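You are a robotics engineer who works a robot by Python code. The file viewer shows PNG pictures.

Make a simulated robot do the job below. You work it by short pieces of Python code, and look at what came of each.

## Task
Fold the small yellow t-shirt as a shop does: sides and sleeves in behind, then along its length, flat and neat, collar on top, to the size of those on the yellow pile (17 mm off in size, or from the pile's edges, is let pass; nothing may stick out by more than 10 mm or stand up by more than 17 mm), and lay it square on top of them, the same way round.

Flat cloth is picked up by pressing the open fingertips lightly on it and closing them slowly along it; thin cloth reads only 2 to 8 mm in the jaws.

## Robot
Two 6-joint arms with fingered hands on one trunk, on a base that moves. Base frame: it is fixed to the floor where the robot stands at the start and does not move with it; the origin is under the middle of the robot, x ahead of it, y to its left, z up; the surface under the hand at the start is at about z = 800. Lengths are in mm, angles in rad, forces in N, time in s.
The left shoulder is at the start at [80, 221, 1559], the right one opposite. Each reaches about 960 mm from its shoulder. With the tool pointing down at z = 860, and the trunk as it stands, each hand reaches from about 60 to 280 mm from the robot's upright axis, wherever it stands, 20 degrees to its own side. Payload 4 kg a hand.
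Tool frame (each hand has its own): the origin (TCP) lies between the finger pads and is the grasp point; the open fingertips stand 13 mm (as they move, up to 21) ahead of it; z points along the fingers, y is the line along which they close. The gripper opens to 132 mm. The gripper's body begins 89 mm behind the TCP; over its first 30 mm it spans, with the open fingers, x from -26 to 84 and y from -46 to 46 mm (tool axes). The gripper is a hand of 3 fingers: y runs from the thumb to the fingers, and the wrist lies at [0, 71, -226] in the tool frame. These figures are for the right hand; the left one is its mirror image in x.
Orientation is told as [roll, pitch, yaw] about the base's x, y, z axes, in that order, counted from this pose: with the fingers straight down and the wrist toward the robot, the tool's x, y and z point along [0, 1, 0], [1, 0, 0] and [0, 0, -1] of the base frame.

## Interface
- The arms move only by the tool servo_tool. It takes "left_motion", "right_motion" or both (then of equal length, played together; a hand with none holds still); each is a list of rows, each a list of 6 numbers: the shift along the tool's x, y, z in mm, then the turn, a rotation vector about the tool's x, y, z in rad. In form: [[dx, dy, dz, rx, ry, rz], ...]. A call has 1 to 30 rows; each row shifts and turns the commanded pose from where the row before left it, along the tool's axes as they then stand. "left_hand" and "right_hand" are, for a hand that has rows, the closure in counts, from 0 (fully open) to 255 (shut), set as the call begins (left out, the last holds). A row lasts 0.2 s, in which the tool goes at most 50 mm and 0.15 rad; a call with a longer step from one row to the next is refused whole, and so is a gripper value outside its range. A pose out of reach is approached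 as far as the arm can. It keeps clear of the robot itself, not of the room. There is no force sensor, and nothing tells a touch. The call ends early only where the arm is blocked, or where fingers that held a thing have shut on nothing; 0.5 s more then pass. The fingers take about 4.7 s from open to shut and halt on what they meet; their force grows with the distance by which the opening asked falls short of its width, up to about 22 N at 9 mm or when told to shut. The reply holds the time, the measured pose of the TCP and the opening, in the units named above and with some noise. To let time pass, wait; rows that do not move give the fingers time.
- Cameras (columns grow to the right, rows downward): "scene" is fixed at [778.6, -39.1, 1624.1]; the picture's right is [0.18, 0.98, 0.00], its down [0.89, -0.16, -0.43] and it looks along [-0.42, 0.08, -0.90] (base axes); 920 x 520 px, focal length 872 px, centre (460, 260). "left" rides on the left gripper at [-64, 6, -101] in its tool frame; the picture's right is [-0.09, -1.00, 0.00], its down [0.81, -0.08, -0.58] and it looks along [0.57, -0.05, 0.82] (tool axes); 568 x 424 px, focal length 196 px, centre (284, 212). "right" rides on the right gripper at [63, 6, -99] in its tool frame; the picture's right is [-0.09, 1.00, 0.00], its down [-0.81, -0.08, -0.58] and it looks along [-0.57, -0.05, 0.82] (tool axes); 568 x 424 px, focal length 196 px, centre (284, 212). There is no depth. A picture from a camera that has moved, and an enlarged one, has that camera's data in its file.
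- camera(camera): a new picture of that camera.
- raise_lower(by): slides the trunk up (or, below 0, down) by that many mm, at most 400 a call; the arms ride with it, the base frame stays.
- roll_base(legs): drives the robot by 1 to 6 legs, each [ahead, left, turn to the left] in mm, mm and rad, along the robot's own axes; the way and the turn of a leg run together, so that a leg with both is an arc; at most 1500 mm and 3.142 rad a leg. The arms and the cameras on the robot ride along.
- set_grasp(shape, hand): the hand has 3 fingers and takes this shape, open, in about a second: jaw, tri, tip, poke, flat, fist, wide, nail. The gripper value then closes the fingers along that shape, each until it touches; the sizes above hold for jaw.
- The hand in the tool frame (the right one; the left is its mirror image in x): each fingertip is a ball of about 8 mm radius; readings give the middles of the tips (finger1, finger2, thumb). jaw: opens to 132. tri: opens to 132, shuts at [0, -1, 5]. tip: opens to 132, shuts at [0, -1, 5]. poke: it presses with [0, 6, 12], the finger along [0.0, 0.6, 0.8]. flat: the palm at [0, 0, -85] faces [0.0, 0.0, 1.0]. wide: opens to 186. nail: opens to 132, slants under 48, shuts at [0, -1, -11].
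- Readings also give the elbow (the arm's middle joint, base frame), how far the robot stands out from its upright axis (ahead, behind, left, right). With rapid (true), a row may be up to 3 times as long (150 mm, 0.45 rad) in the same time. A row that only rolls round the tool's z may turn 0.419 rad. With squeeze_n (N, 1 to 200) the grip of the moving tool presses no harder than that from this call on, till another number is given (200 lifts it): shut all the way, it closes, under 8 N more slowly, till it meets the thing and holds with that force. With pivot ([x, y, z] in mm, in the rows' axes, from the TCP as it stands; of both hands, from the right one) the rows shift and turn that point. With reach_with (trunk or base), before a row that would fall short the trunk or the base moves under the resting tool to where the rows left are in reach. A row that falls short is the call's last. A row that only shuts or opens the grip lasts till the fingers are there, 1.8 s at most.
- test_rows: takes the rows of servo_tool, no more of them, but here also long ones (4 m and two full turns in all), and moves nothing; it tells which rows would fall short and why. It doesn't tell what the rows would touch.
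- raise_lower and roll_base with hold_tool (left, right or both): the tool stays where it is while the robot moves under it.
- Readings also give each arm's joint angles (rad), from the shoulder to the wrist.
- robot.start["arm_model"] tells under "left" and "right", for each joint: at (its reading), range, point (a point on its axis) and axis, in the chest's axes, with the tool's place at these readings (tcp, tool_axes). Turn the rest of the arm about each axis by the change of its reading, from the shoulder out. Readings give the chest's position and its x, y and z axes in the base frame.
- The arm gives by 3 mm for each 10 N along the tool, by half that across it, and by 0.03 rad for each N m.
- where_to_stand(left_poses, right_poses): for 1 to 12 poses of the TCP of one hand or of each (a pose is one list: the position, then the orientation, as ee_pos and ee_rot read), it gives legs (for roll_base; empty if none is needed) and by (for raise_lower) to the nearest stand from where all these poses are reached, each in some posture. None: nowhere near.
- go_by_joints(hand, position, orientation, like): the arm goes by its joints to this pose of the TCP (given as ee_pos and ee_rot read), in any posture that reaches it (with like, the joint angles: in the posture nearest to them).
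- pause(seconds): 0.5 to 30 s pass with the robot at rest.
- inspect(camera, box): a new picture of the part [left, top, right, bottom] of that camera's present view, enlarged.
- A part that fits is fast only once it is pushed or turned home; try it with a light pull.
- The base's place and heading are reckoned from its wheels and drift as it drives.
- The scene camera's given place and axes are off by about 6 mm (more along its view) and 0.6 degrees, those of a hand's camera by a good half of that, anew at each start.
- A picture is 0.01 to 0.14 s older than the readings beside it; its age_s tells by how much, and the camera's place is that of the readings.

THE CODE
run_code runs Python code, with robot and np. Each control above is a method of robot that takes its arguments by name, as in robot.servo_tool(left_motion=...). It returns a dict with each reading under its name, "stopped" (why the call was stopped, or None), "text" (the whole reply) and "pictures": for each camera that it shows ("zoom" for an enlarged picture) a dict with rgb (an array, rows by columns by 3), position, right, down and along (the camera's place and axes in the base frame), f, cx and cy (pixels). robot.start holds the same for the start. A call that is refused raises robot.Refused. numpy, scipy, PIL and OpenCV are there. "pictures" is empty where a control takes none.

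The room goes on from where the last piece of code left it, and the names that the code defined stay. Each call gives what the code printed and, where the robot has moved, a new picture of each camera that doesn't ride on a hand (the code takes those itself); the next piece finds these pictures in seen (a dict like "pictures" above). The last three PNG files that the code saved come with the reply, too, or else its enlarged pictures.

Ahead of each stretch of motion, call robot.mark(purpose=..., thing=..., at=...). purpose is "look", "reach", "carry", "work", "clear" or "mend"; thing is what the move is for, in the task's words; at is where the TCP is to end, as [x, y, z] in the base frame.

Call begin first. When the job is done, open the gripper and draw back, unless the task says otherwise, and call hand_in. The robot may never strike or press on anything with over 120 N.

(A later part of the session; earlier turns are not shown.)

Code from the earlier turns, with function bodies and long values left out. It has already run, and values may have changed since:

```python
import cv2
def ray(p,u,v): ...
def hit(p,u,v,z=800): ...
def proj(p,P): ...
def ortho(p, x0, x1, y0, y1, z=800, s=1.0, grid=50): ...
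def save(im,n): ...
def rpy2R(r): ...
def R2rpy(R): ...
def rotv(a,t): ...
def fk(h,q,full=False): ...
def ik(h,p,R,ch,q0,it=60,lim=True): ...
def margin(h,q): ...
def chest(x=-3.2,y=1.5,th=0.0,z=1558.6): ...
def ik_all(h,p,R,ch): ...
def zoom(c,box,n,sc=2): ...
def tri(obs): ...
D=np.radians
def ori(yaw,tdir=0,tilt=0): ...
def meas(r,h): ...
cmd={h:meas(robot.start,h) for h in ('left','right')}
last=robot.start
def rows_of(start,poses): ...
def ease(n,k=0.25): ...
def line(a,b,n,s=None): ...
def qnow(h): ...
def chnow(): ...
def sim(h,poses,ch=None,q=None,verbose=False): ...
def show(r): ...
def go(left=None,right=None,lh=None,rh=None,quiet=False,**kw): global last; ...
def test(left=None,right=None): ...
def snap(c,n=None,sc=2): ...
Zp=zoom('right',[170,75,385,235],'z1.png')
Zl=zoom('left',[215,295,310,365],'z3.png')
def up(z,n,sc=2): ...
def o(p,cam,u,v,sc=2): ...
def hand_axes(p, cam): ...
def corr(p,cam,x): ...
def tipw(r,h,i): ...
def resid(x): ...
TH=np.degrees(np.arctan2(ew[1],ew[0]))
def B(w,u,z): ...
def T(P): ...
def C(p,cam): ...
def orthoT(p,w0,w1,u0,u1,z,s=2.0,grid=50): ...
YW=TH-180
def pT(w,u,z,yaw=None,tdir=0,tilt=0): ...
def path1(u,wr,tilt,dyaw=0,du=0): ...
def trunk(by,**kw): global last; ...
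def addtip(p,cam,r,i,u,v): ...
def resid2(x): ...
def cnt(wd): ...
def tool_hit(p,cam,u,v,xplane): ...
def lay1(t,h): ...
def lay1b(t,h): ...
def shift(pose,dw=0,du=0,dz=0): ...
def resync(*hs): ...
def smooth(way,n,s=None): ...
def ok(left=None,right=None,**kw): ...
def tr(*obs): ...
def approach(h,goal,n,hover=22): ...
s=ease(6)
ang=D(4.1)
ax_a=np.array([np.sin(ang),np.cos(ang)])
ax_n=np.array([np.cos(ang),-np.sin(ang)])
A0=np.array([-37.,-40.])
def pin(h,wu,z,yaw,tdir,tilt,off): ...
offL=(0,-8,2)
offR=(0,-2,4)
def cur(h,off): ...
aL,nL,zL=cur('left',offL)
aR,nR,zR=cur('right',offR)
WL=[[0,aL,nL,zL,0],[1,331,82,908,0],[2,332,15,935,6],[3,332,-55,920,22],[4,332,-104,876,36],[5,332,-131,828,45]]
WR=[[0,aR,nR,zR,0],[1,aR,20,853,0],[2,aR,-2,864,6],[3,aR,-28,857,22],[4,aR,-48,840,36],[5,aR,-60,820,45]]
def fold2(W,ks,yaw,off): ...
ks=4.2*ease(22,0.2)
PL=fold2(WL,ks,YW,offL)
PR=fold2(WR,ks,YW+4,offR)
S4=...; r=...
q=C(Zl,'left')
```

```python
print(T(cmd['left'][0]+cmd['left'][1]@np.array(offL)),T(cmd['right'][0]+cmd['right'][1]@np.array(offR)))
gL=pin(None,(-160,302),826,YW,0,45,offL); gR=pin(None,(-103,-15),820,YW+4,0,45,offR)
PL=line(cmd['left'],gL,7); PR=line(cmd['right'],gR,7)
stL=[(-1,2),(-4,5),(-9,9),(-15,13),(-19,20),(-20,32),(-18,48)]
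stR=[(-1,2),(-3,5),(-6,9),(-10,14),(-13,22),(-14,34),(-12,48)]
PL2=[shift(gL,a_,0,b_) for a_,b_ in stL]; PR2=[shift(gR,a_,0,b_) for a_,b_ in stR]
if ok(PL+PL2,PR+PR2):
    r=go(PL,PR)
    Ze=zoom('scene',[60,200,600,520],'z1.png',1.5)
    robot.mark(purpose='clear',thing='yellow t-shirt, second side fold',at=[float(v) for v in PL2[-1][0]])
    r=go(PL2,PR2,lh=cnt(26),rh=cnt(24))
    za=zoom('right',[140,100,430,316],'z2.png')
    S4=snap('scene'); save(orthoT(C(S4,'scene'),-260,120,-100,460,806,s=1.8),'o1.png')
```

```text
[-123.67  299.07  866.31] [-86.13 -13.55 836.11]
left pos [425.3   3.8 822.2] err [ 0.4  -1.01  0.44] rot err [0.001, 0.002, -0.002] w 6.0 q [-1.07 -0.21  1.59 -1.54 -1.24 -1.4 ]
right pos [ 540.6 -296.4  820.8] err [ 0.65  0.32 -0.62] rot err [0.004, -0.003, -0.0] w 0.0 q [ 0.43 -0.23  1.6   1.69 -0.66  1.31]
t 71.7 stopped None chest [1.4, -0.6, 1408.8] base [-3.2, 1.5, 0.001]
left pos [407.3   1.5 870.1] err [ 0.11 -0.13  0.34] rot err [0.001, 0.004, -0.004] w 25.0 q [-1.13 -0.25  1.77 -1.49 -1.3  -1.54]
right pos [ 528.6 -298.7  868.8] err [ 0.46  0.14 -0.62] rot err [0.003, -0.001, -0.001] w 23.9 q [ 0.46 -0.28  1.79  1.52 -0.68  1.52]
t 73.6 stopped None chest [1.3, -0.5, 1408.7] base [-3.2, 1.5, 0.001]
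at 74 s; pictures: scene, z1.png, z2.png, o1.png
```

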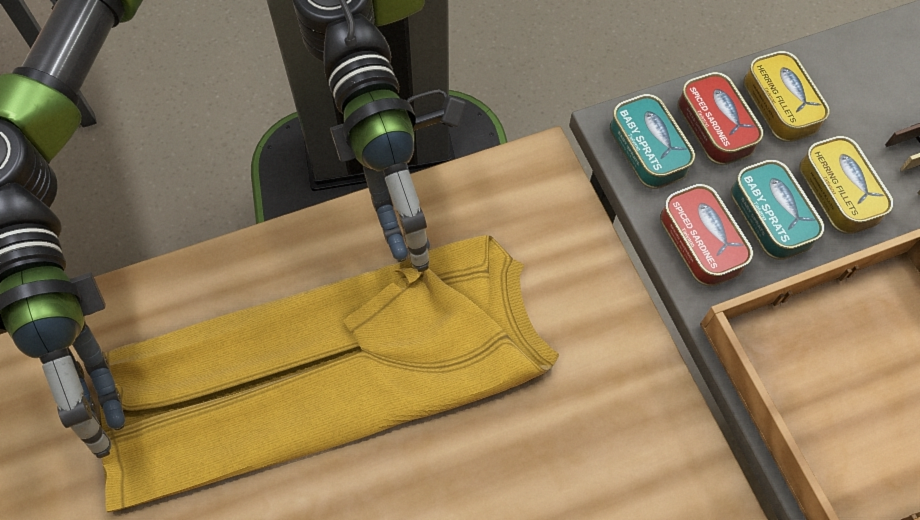

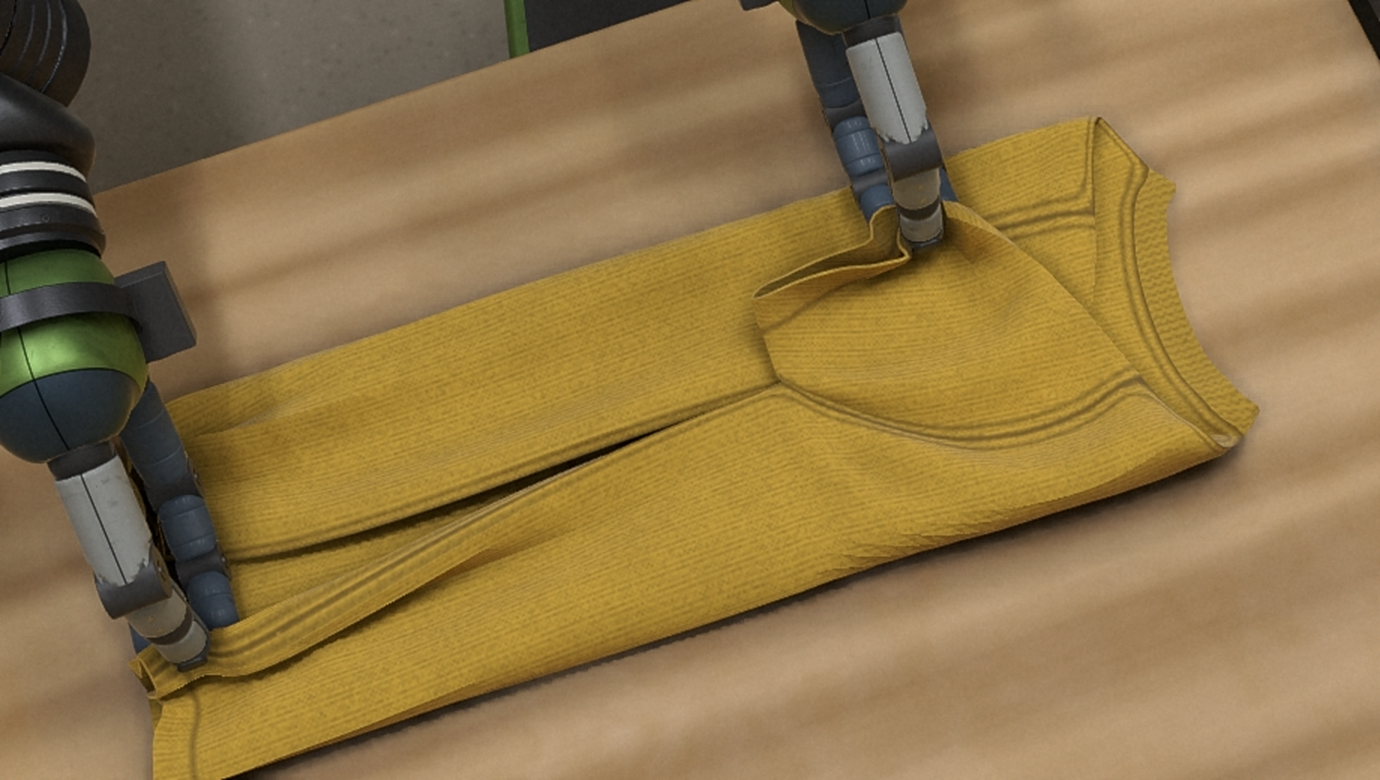

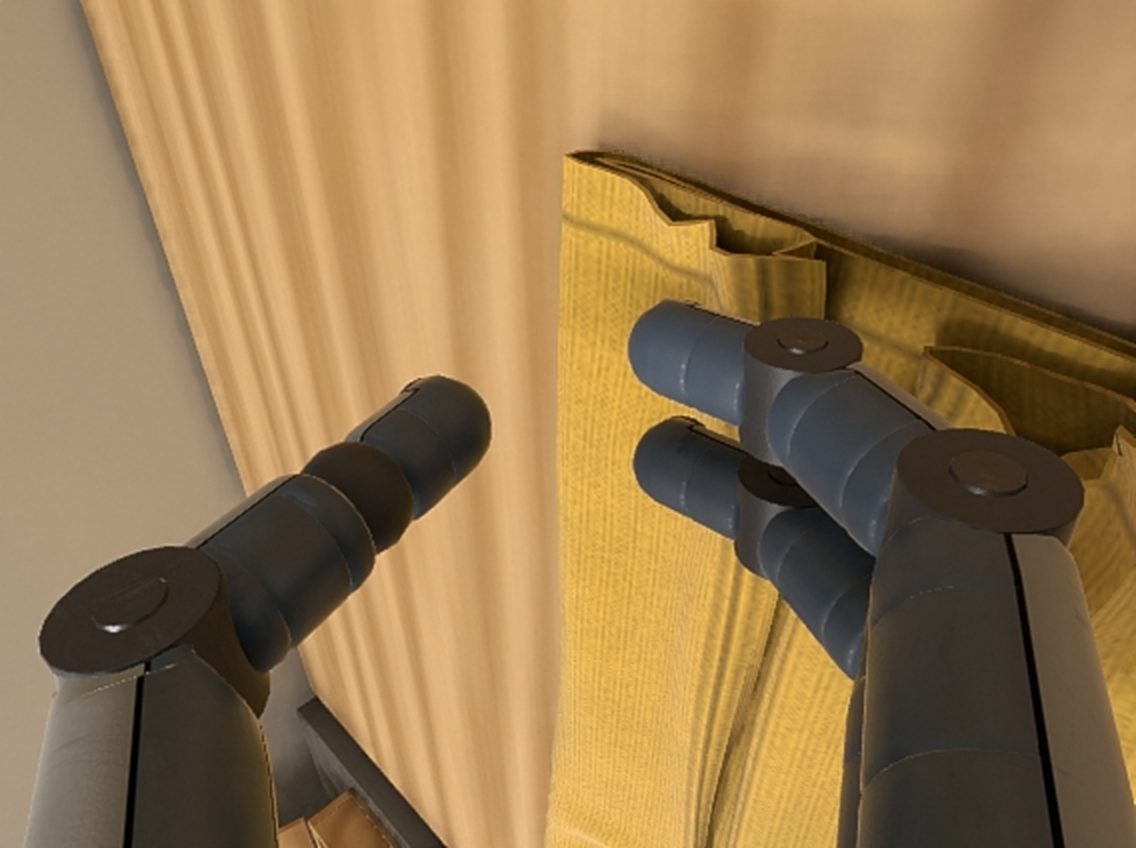

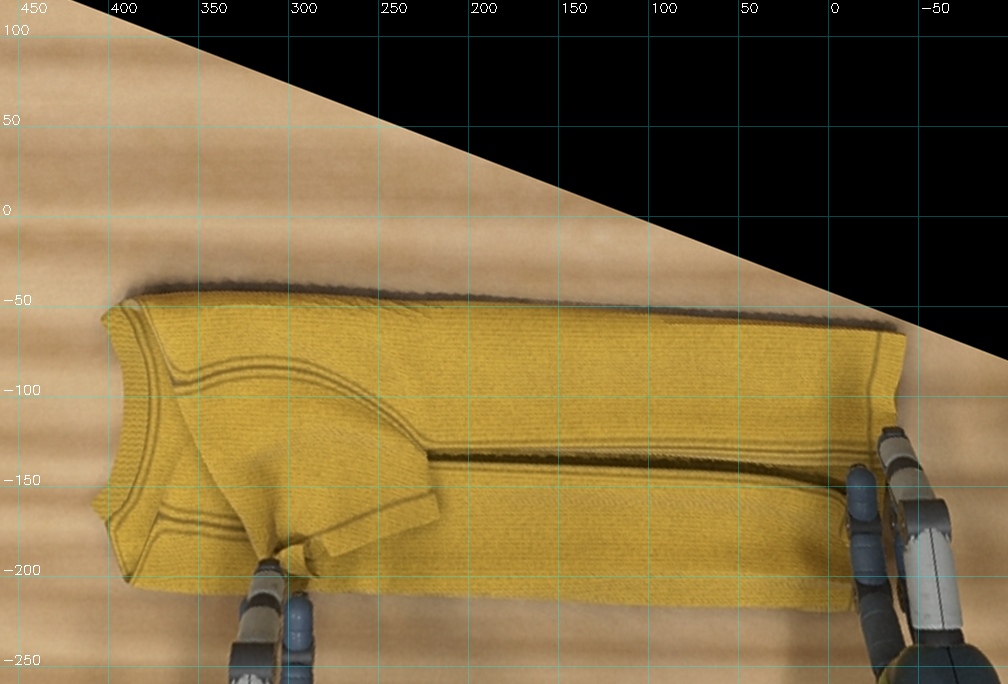

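```python
Ze=zoom('scene',[330,210,580,420],'z1.png',1.5); Zf=zoom('left',[150,60,420,290],'z2.png'); Zg=zoom('scene',[60,330,300,520],'z3.png',1.5)
print(last['left_width'],T(cmd['left'][0]),T(cmd['right'][0]))
```

```text
25.0 [-185.07  302.    869.76] [-119.24  -15.14  869.42]
at 74 s; pictures: z1.png, z2.png, z3.png
```

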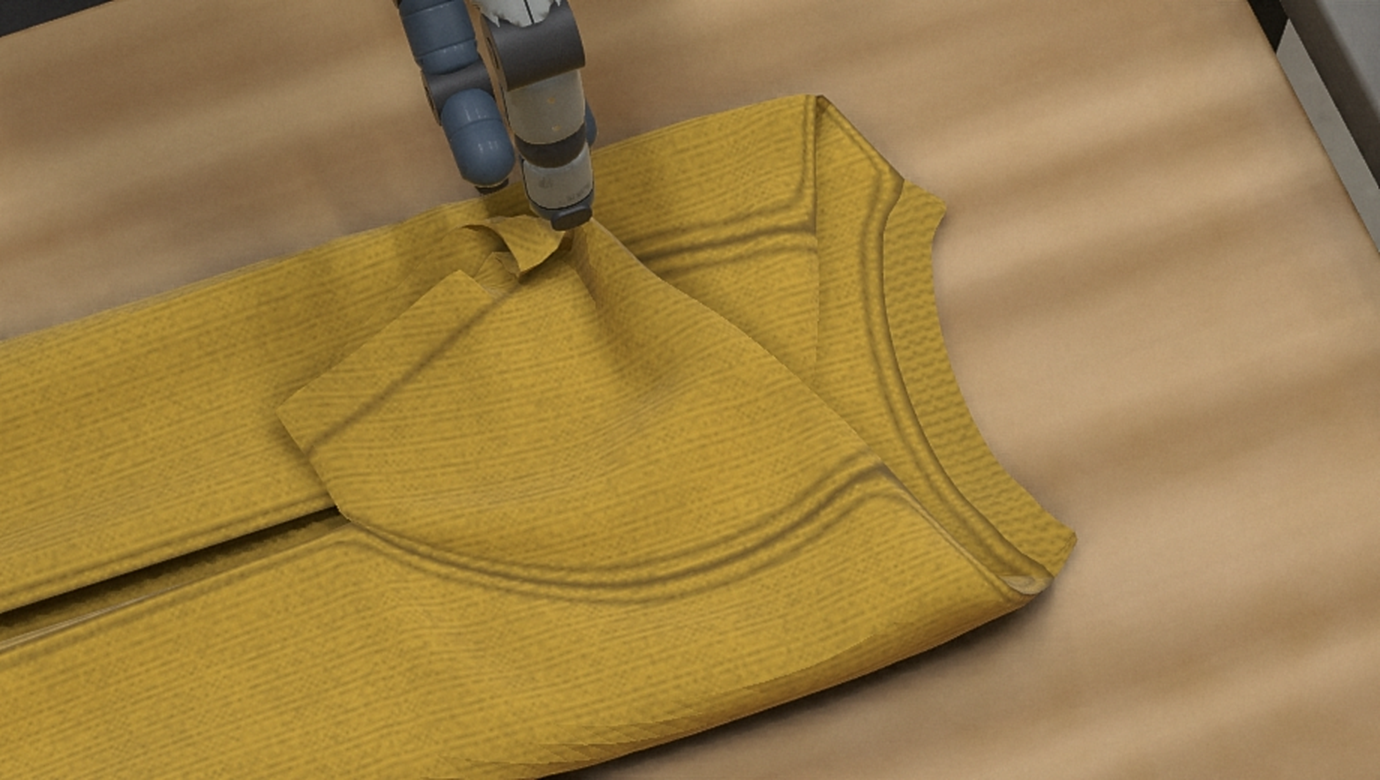

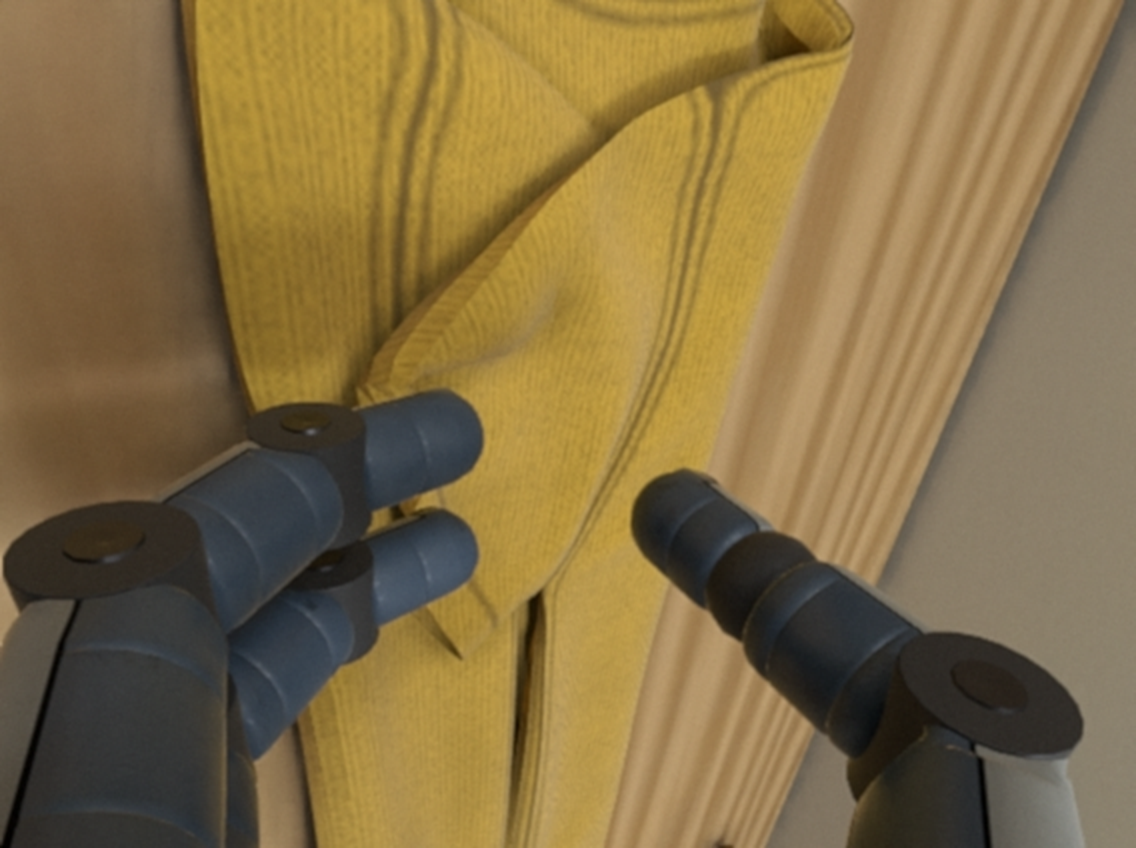

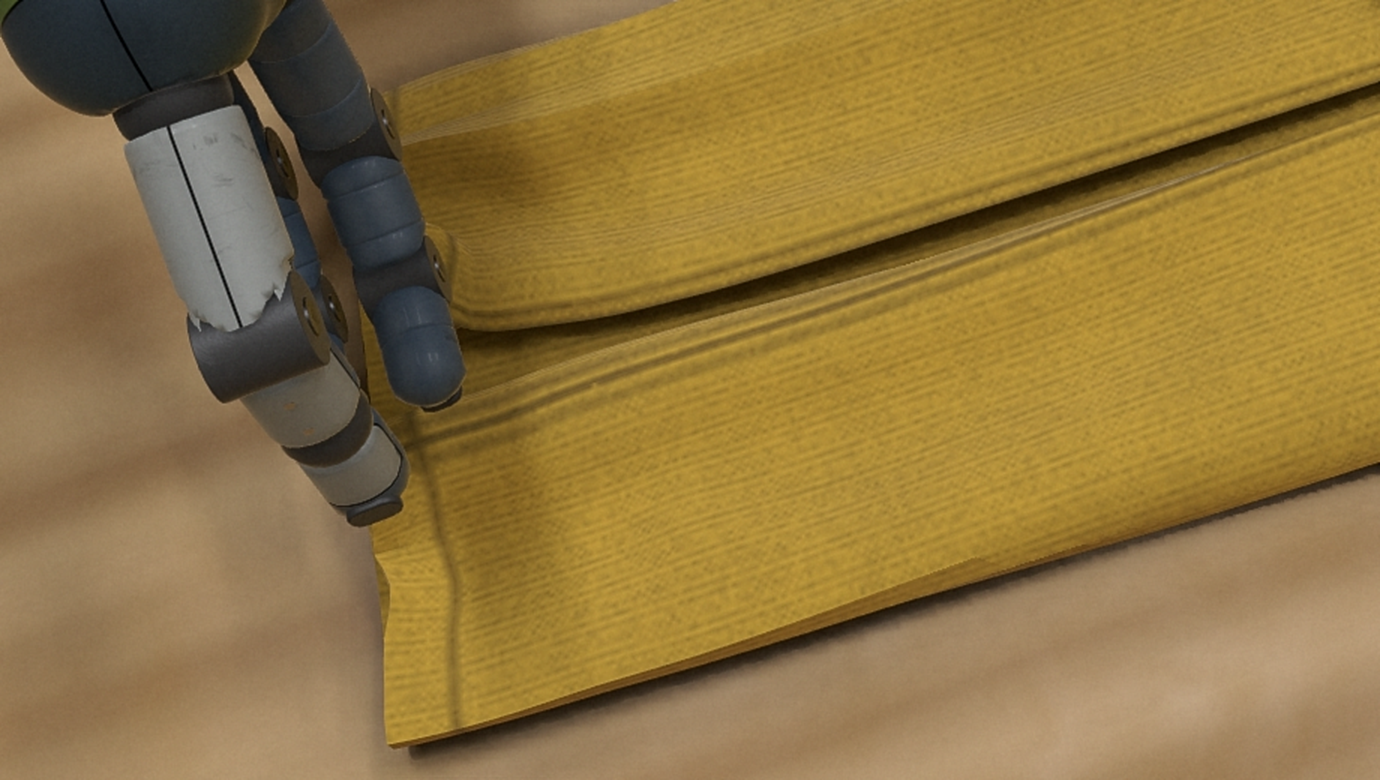

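```python
print('crease corner top',tr((Ze,'scene',1025/0.75,597/0.75),(Zf,'left',850,42)))
print('armhole top',tr((Ze,'scene',878/0.75,465/0.75),(Zf,'left',712,85)))
print('pit2',tr((Ze,'scene',343/0.75,515/0.75),(Zf,'left',541,592)))
print('under corner',tr((Ze,'scene',278/0.75,408/0.75),(Zf,'left',462,659)))
print('tip ruck',tr((Ze,'scene',590/0.75,220/0.75),(Zf,'left',370,385)))
print('edge kink',tr((Ze,'scene',660/0.75,278/0.75),(Zf,'left',400,330)))
Zh=zoom('scene',[385,245,465,310],'z1.png',1.5)
Zi=zoom('left',[215,150,310,222],'z2.png')
save(orthoT(C(Ze,'scene'),-230,-20,190,420,815,s=4,grid=20),'o1.png')
```

```text
crease corner top (array([-40.7, 377.6, 825.8]), array([2.7, 2.7]))
armhole top (array([-90.1, 361.4, 818.3]), array([1.3, 1.3]))
pit2 (array([-128.7,  223.9,  814.2]), array([0.8, 0.8]))
under corner (array([-162.6,  217. ,  817.1]), array([0.7, 0.7]))
tip ruck (array([-186.4,  311. ,  818.6]), array([3., 3.]))
edge kink (array([-169.7,  320.5,  807.5]), array([7.4, 7.4]))
at 74 s; pictures: z1.png, z2.png, o1.png
```

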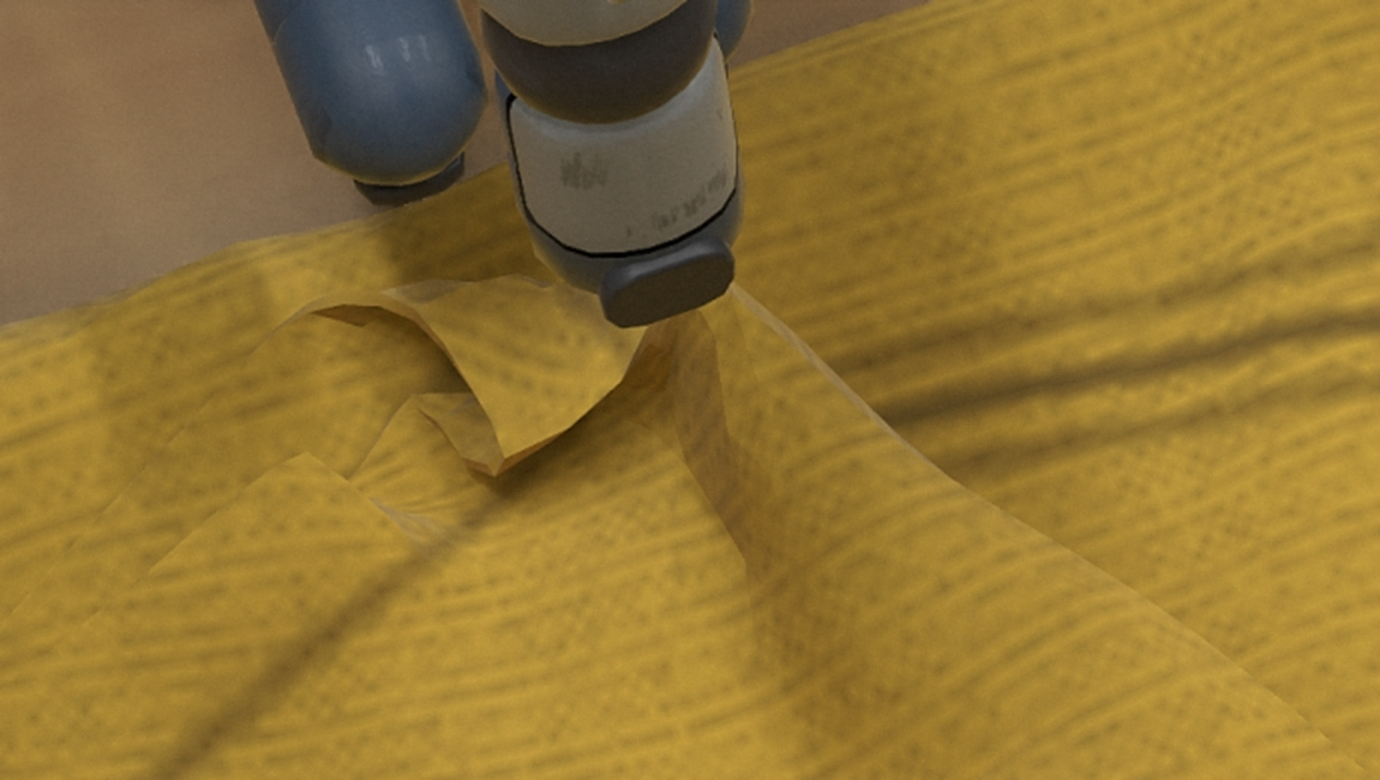

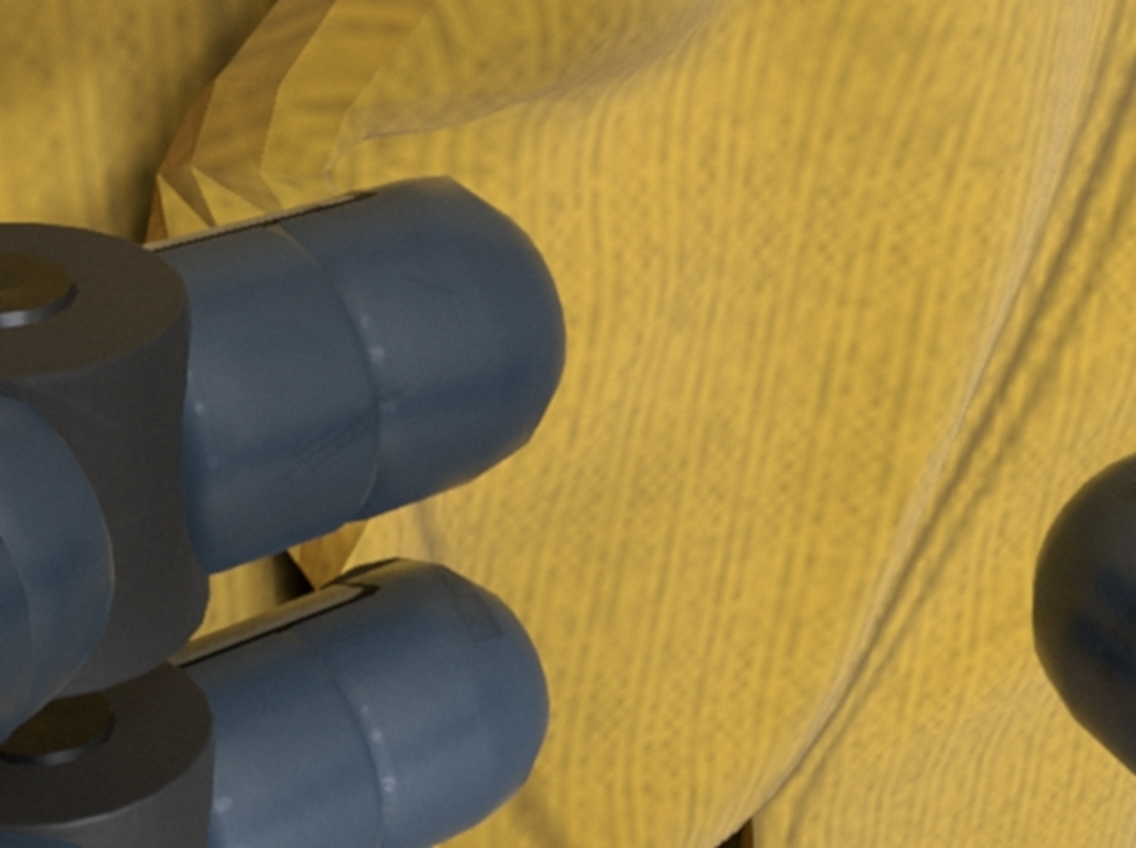

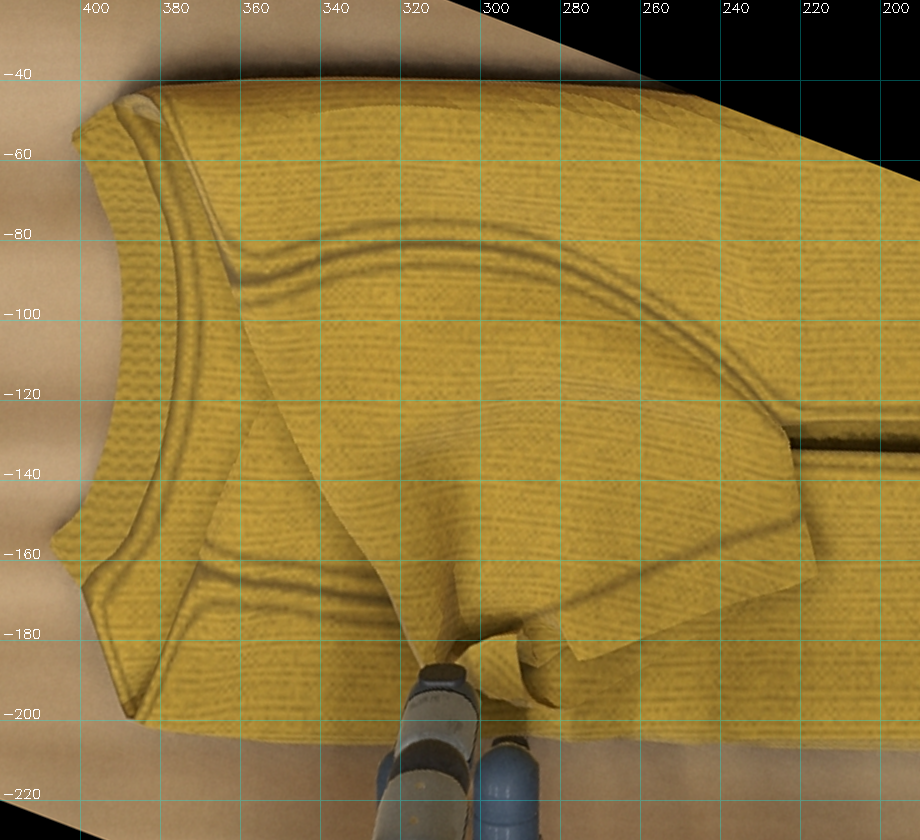

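```python
g=pT(-186,303,826,None,0,0)
robot.mark(purpose='mend',thing='yellow t-shirt, second sleeve, widen the fold',at=[float(v) for v in g[0]])
PL=approach('left',g,11)
if ok(PL):
    r=go(PL,None,lh=cnt(31))
    zb=zoom('left',[190,120,380,262],'z1.png')
    r=go([cmd['left']],None,lh=255,squeeze_n=10)
    print(r['left_fingertips'])
    zb=zoom('left',[190,120,380,262],'z2.png')
```

```text
left pos [406.7   2.2 826.4] err [ 0.6  -0.25  0.4 ] rot err [-0.005, 0.003, -0.001] w 29.5 q [-0.73 -0.1   1.84 -0.55 -1.31 -2.21]
right pos [ 528.8 -298.8  868.5] err [ 0.66  0.04 -0.92] rot err [0.004, -0.003, -0.001] w 23.9 q [ 0.46 -0.28  1.79  1.52 -0.68  1.52]
t 76.2 stopped None chest [1.7, -0.7, 1408.7] base [-3.2, 1.5, 0.001]
left pos [406.6   2.2 826.6] err [ 0.5  -0.25  0.6 ] rot err [-0.005, 0.003, -0.001] w 0.0 q [-0.73 -0.1   1.84 -0.55 -1.31 -2.21]
right pos [ 528.8 -298.8  868.6] err [ 0.66  0.04 -0.82] rot err [0.004, -0.003, -0.001] w 23.9 q [ 0.46 -0.28  1.79  1.52 -0.68  1.52]
t 78.2 stopped None chest [1.6, -0.7, 1408.7] base [-3.2, 1.5, 0.001]
[[-12.2, 3.2, 6.0], [12.2, 3.7, 6.8], [-0.1, -8.3, 4.9]]
at 78 s; pictures: scene, z1.png, z2.png
```

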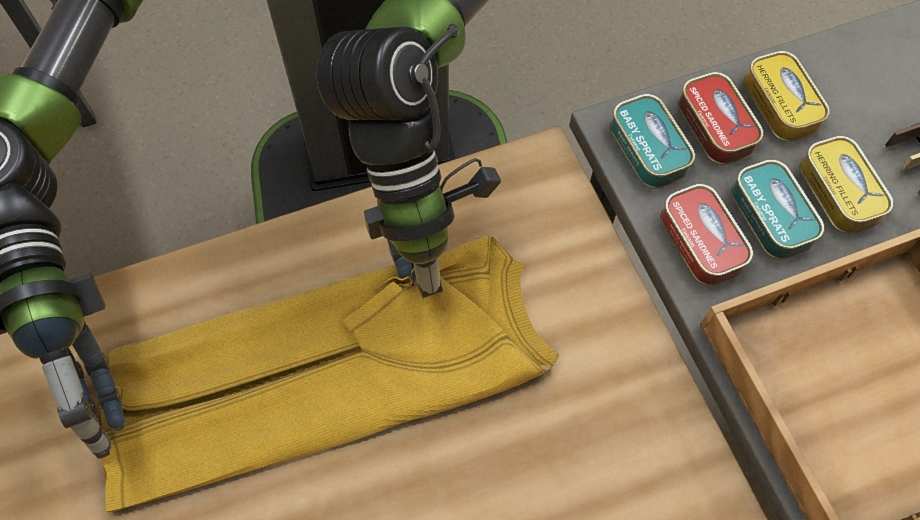

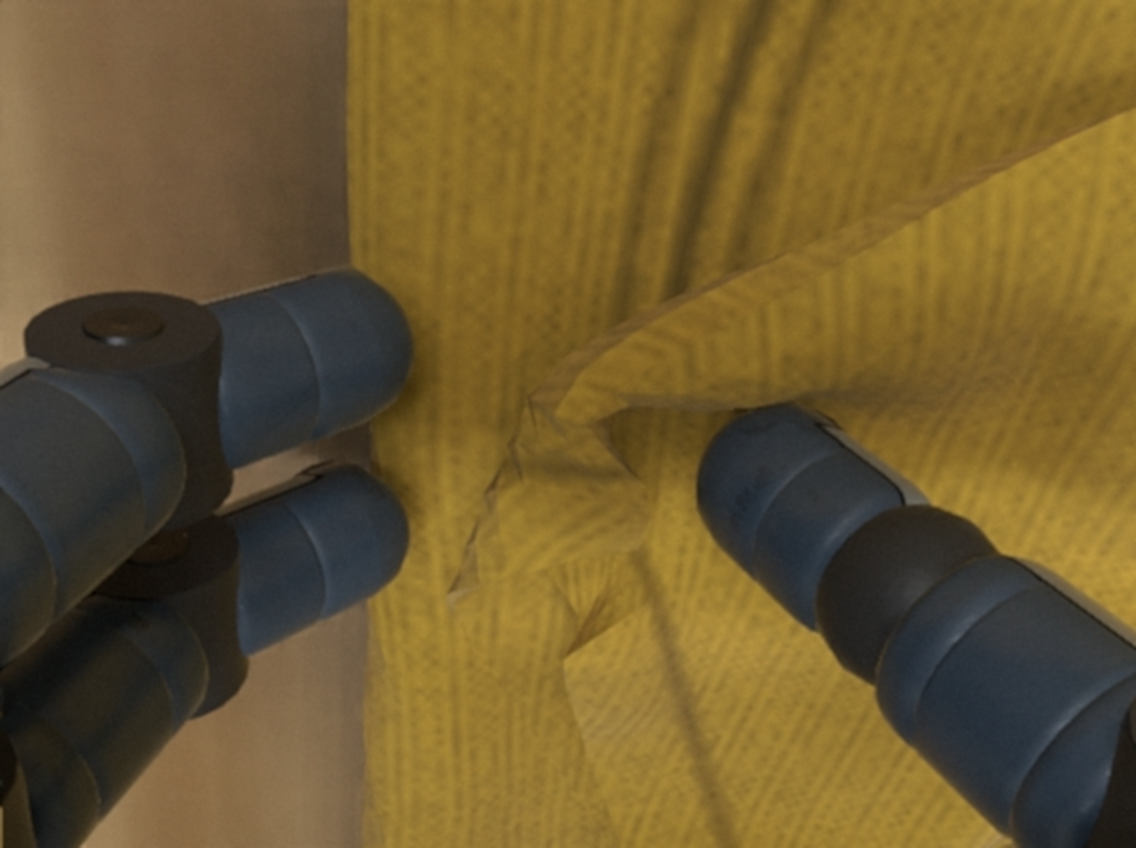

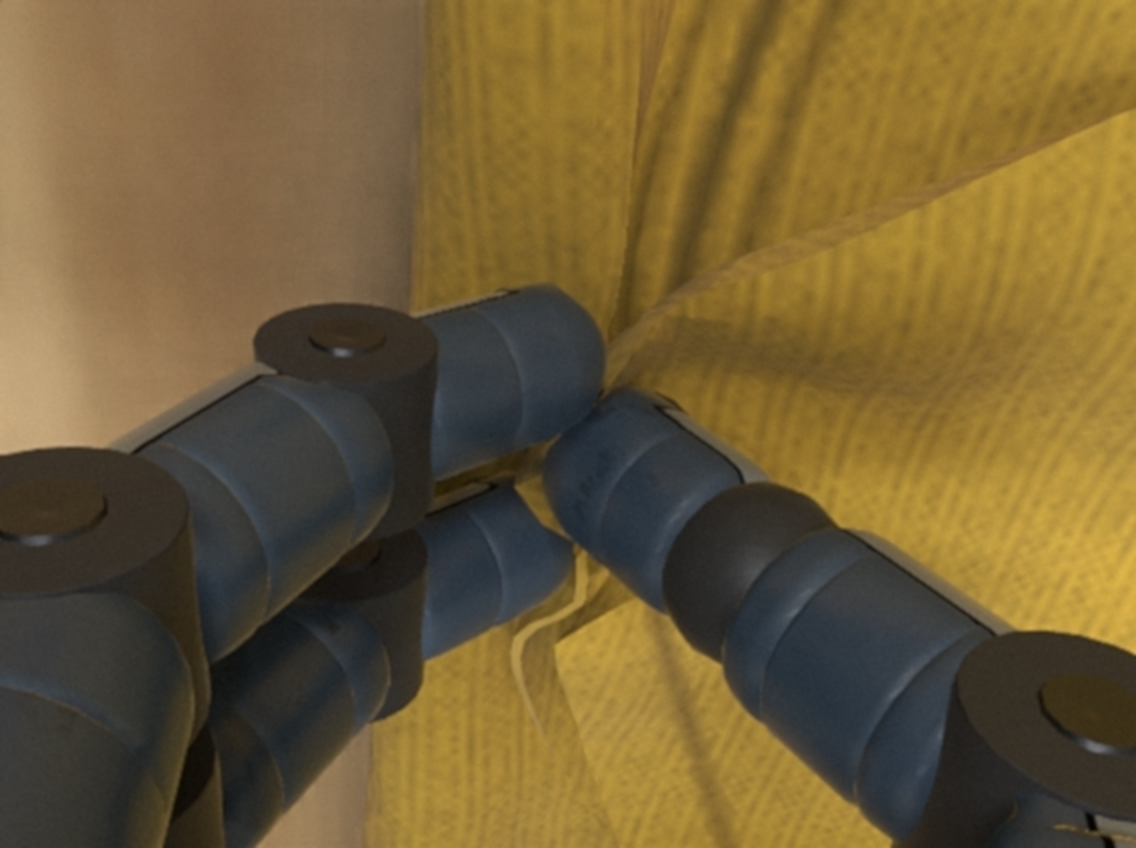

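```python
r=go(line(cmd['left'],pT(-172,303,852),4),None)
print(r['left_fingertips'])
zb=zoom('left',[170,100,400,272],'z1.png'); Zh=zoom('scene',[360,220,500,330],'z2.png',1.3)
```

```text
left pos [420.1   4.6 852.3] err [ 0.22 -0.33  0.3 ] rot err [-0.005, 0.003, -0.001] w 0.0 q [-0.7  -0.07  1.89 -0.53 -1.36 -2.27]
right pos [ 528.7 -298.8  868.6] err [ 0.56  0.04 -0.82] rot err [0.004, -0.003, -0.001] w 23.9 q [ 0.46 -0.28  1.79  1.52 -0.68  1.52]
t 79.4 stopped None chest [1.8, -0.7, 1408.7] base [-3.2, 1.5, 0.001]
[[-12.2, 3.2, 6.0], [12.2, 3.7, 6.8], [-0.1, -8.3, 4.9]]
at 79 s; pictures: scene, z1.png, z2.png
```

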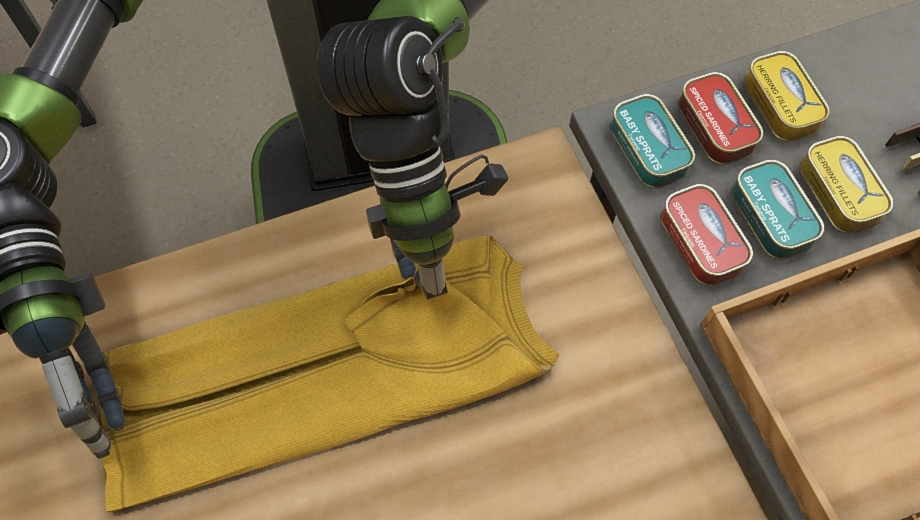

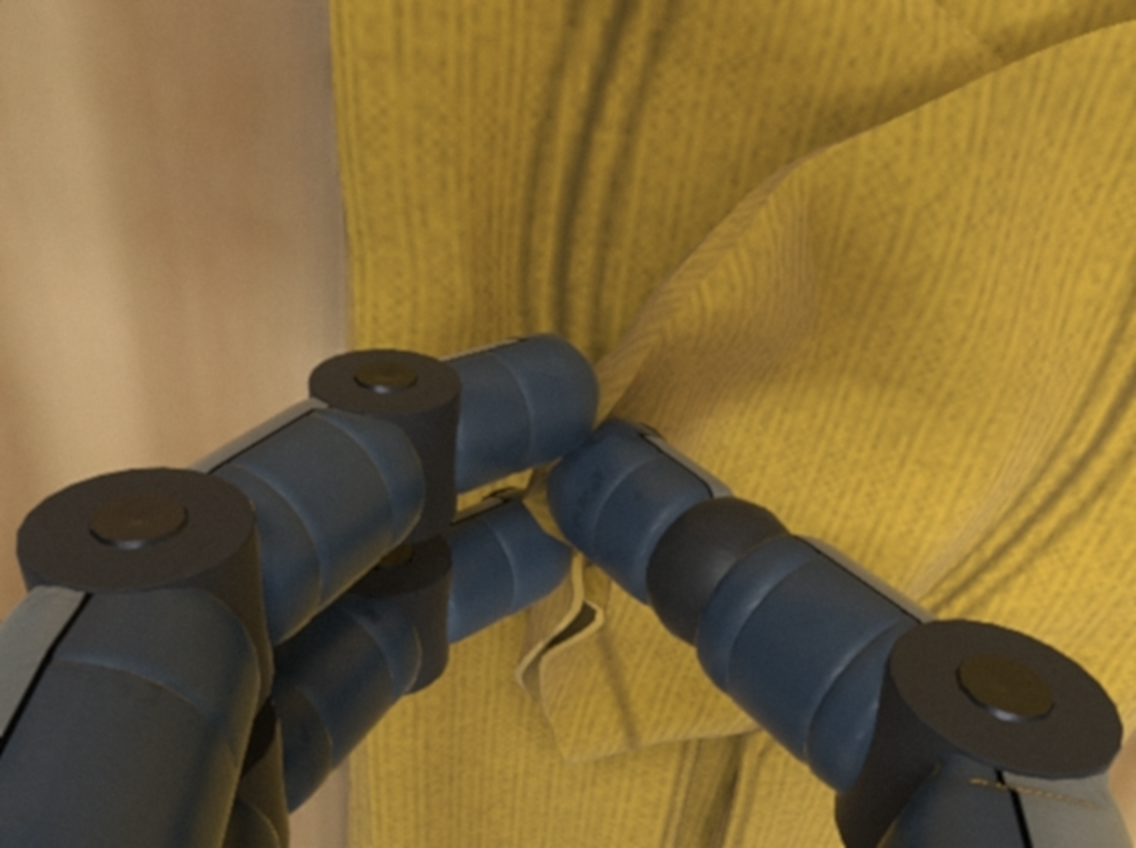

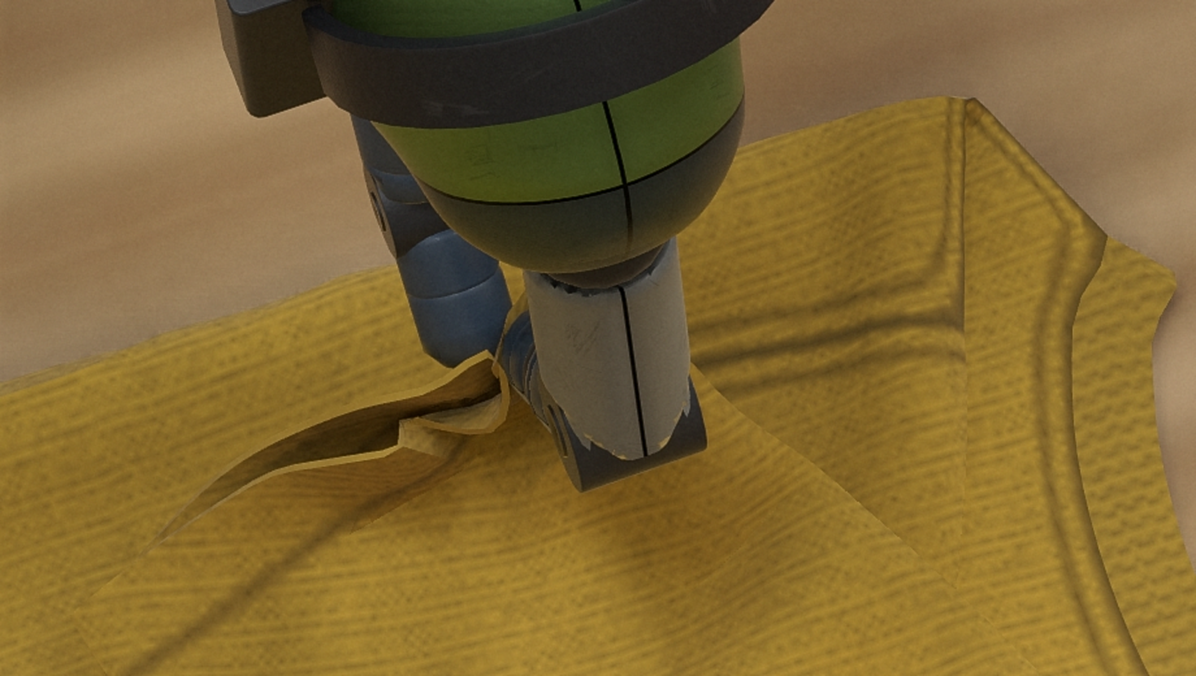

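```python
offL=(0,-2,6)
def spline(W,ks):
    from scipy.interpolate import CubicSpline
    W=np.array(W,float); return CubicSpline(W[:,0],W[:,1:],bc_type='natural')(ks)
P=T(cmd['left'][0]+cmd['left'][1]@np.array(offL)); print(P)
W=[[0,P[0],P[1],P[2]],[1,-125,302,898],[2,-68,300,933],[3,-14,298,940]]
PL=[pin(None,(w,u),z,YW,0,0,offL) for w,u,z in spline(W,3*ease(14))]
if ok(PL):
    r=go(PL,None)
    zb=snap('left','z1.png'); za=snap('right','z2.png')
    S4=snap('scene'); save(orthoT(C(S4,'scene'),-260,120,-100,460,806,s=1.8),'o1.png')
```

```text
[-170.  303.  846.]
left pos [574.7  26.6 945.9] err [ 0.4  -1.03 -0.1 ] rot err [-0.005, 0.003, -0.003] w 0.0 q [-0.45  0.29  1.72 -0.39 -1.43 -2.57]
right pos [ 528.6 -298.9  868.6] err [ 0.46 -0.06 -0.82] rot err [0.004, -0.003, -0.001] w 23.9 q [ 0.46 -0.29  1.79  1.52 -0.68  1.52]
t 82.7 stopped None chest [2.5, -0.9, 1408.7] base [-3.2, 1.5, 0.001]
at 83 s; pictures: scene, z1.png, z2.png, o1.png
```

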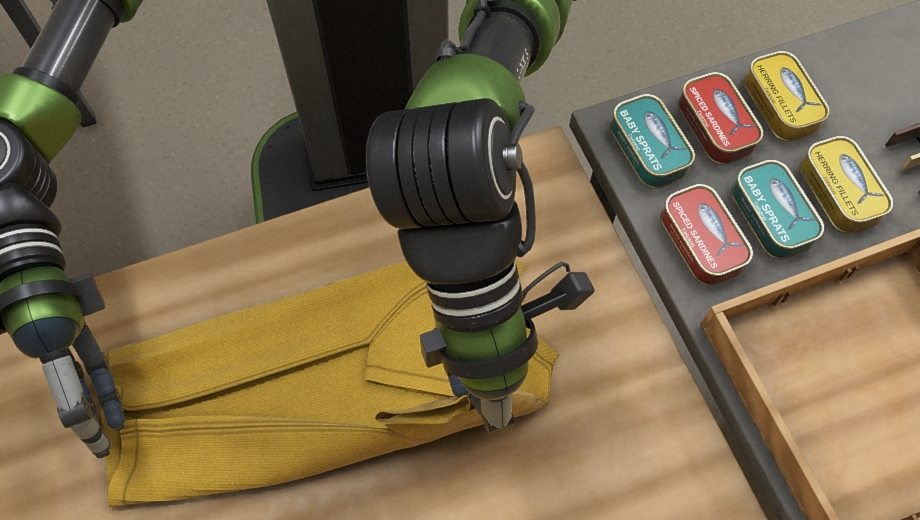

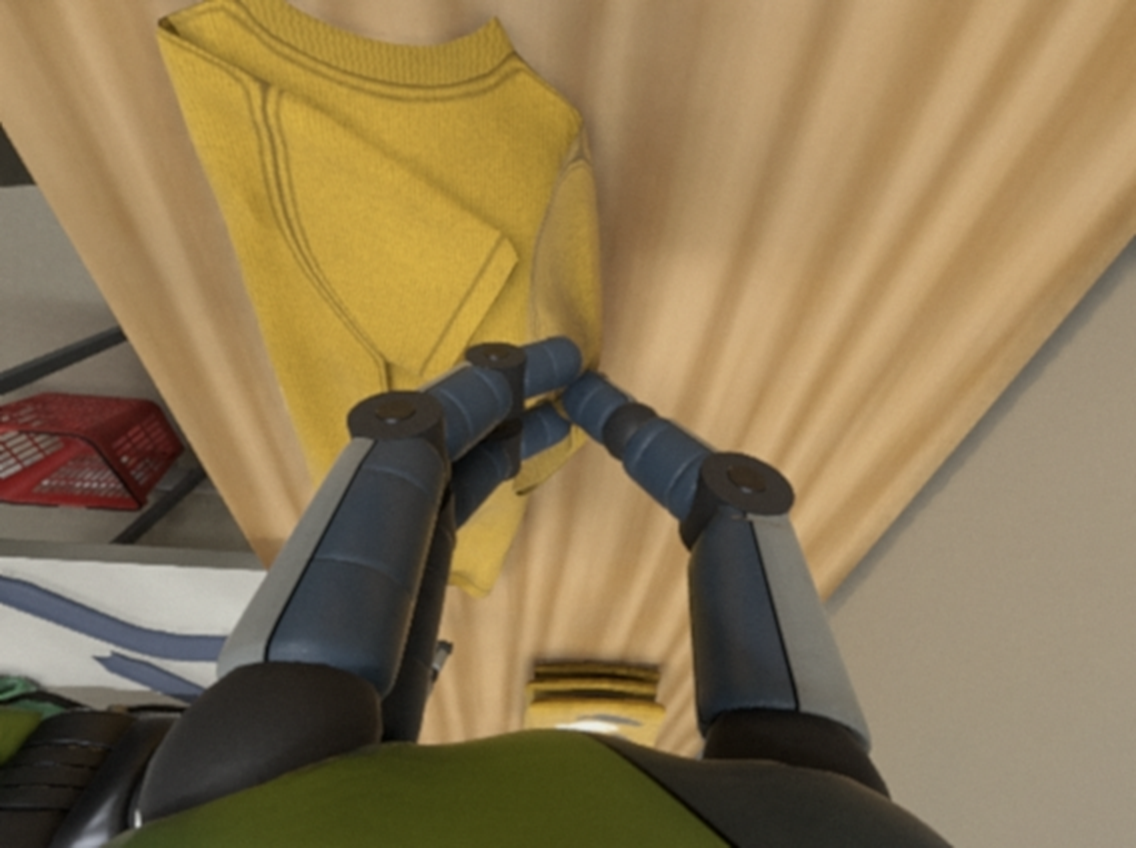

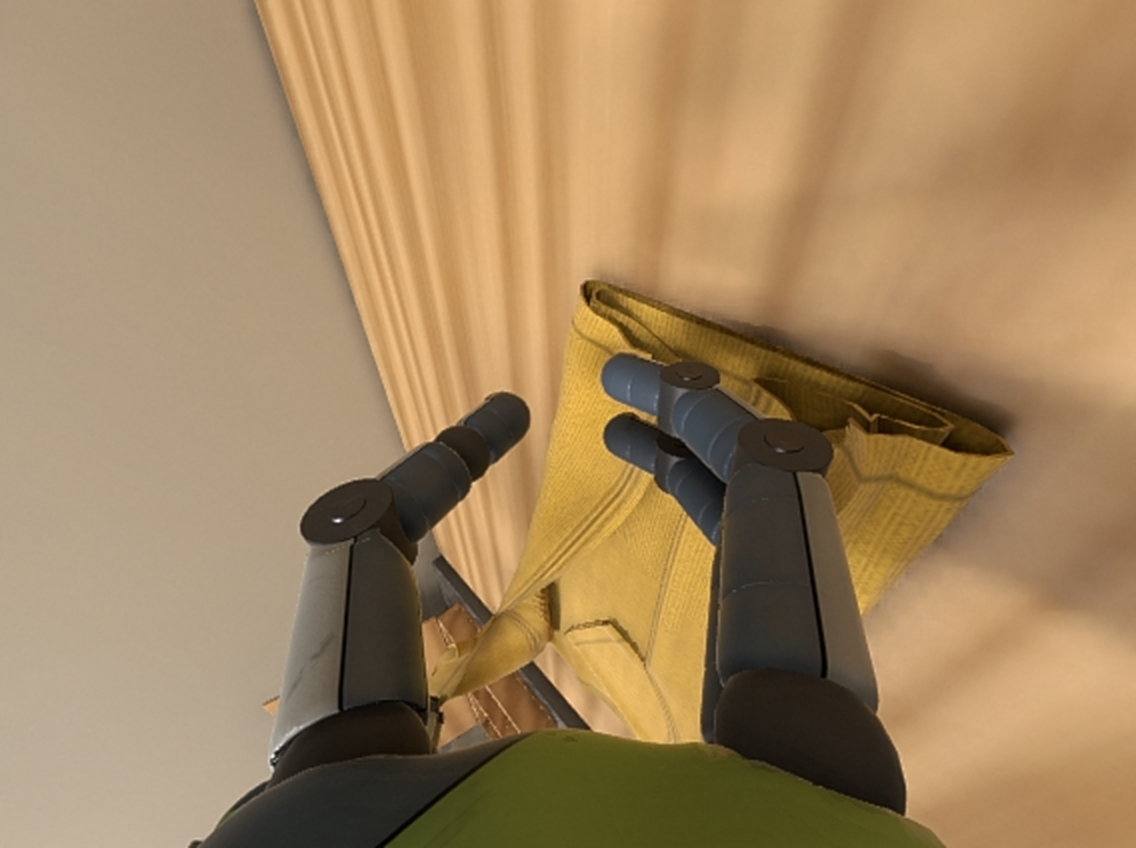

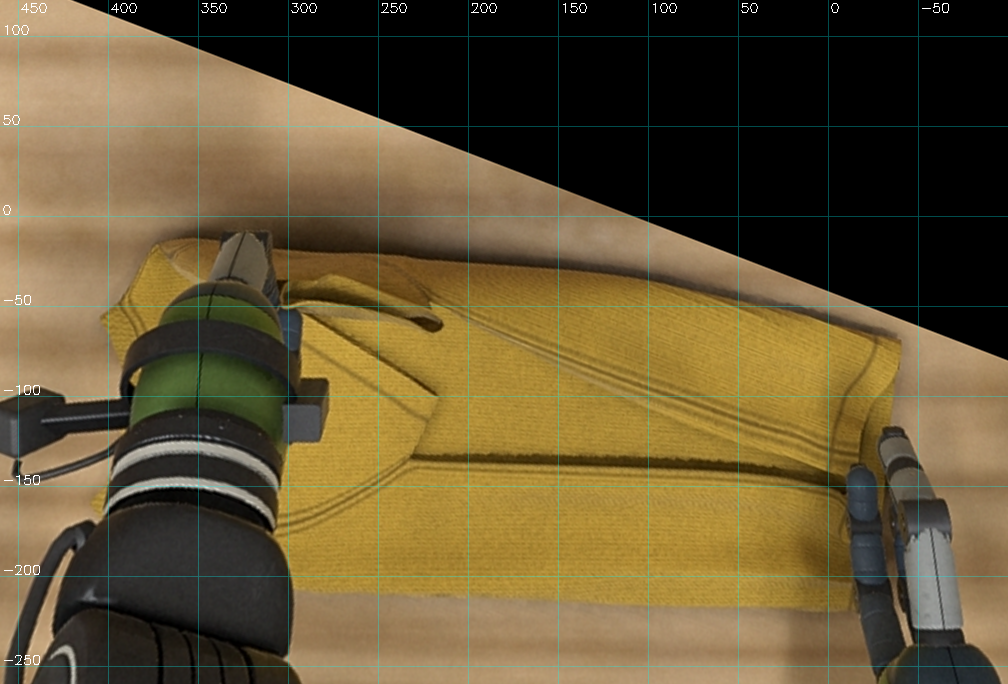

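```python
W=[[0,-14,298,940,0],[1,-66,300,924,10],[2,-110,303,890,22],[3,-140,305,852,33]]
PL=[pin(None,(w,u),z,YW,0,t,offL) for w,u,z,t in spline(W,3*ease(14))]
def widths(p,us,z=808):
    """far/near outline of the yellow cloth along w at the given u, from the scene picture"""
    q=C(p,'scene'); out=[]
    ws=np.arange(-260,80,0.5)
    for u in us:
        P=np.array([B(w,u,z) for w in ws]); uv,_=proj(q,P)
        c_=cv2.remap(p['rgb'],(uv[None,:,0]-.5).astype(np.float32),(uv[None,:,1]-.5).astype(np.float32),cv2.INTER_LINEAR)[0].astype(float)
        m=(c_[:,2]<0.42*c_[:,0])&(c_[:,1]>0.55*c_[:,0])&(c_[:,1]<0.92*c_[:,0])&(c_[:,0]>60)
        m=np.convolve(m,np.ones(5),'same')>=3
        if m.any(): a_,b_=ws[m].min(),ws[m].max(); out.append((u,float(a_),float(b_),float(b_-a_)))
    return out
if ok(PL):
    r=go(PL,None)
    S4=snap('scene'); save(orthoT(C(S4,'scene'),-260,120,-100,460,806,s=1.8),'o1.png'); print(widths(S4,[370,340,250,180,100,30]))
```

```text
left pos [446.9  10.7 856.5] err [ 0.75 -0.98  0.56] rot err [-0.004, 0.001, -0.004] w 0.0 q [-0.91 -0.2   1.81 -1.22 -1.12 -1.76]
right pos [ 528.6 -298.7  868.7] err [ 0.46  0.14 -0.72] rot err [0.004, -0.003, -0.001] w 23.9 q [ 0.46 -0.28  1.79  1.52 -0.68  1.52]
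t 86.0 stopped None chest [1.4, -0.6, 1408.7] base [-3.2, 1.5, 0.001]
[(370, -205.5, -16.0, 189.5), (340, -206.5, -17.5, 189.0), (250, -208.0, -23.5, 184.5), (180, -209.5, -30.0, 179.5), (100, -214.0, -38.0, 176.0), (30, -215.5, -51.5, 164.0)]
at 86 s; pictures: scene, o1.png
```

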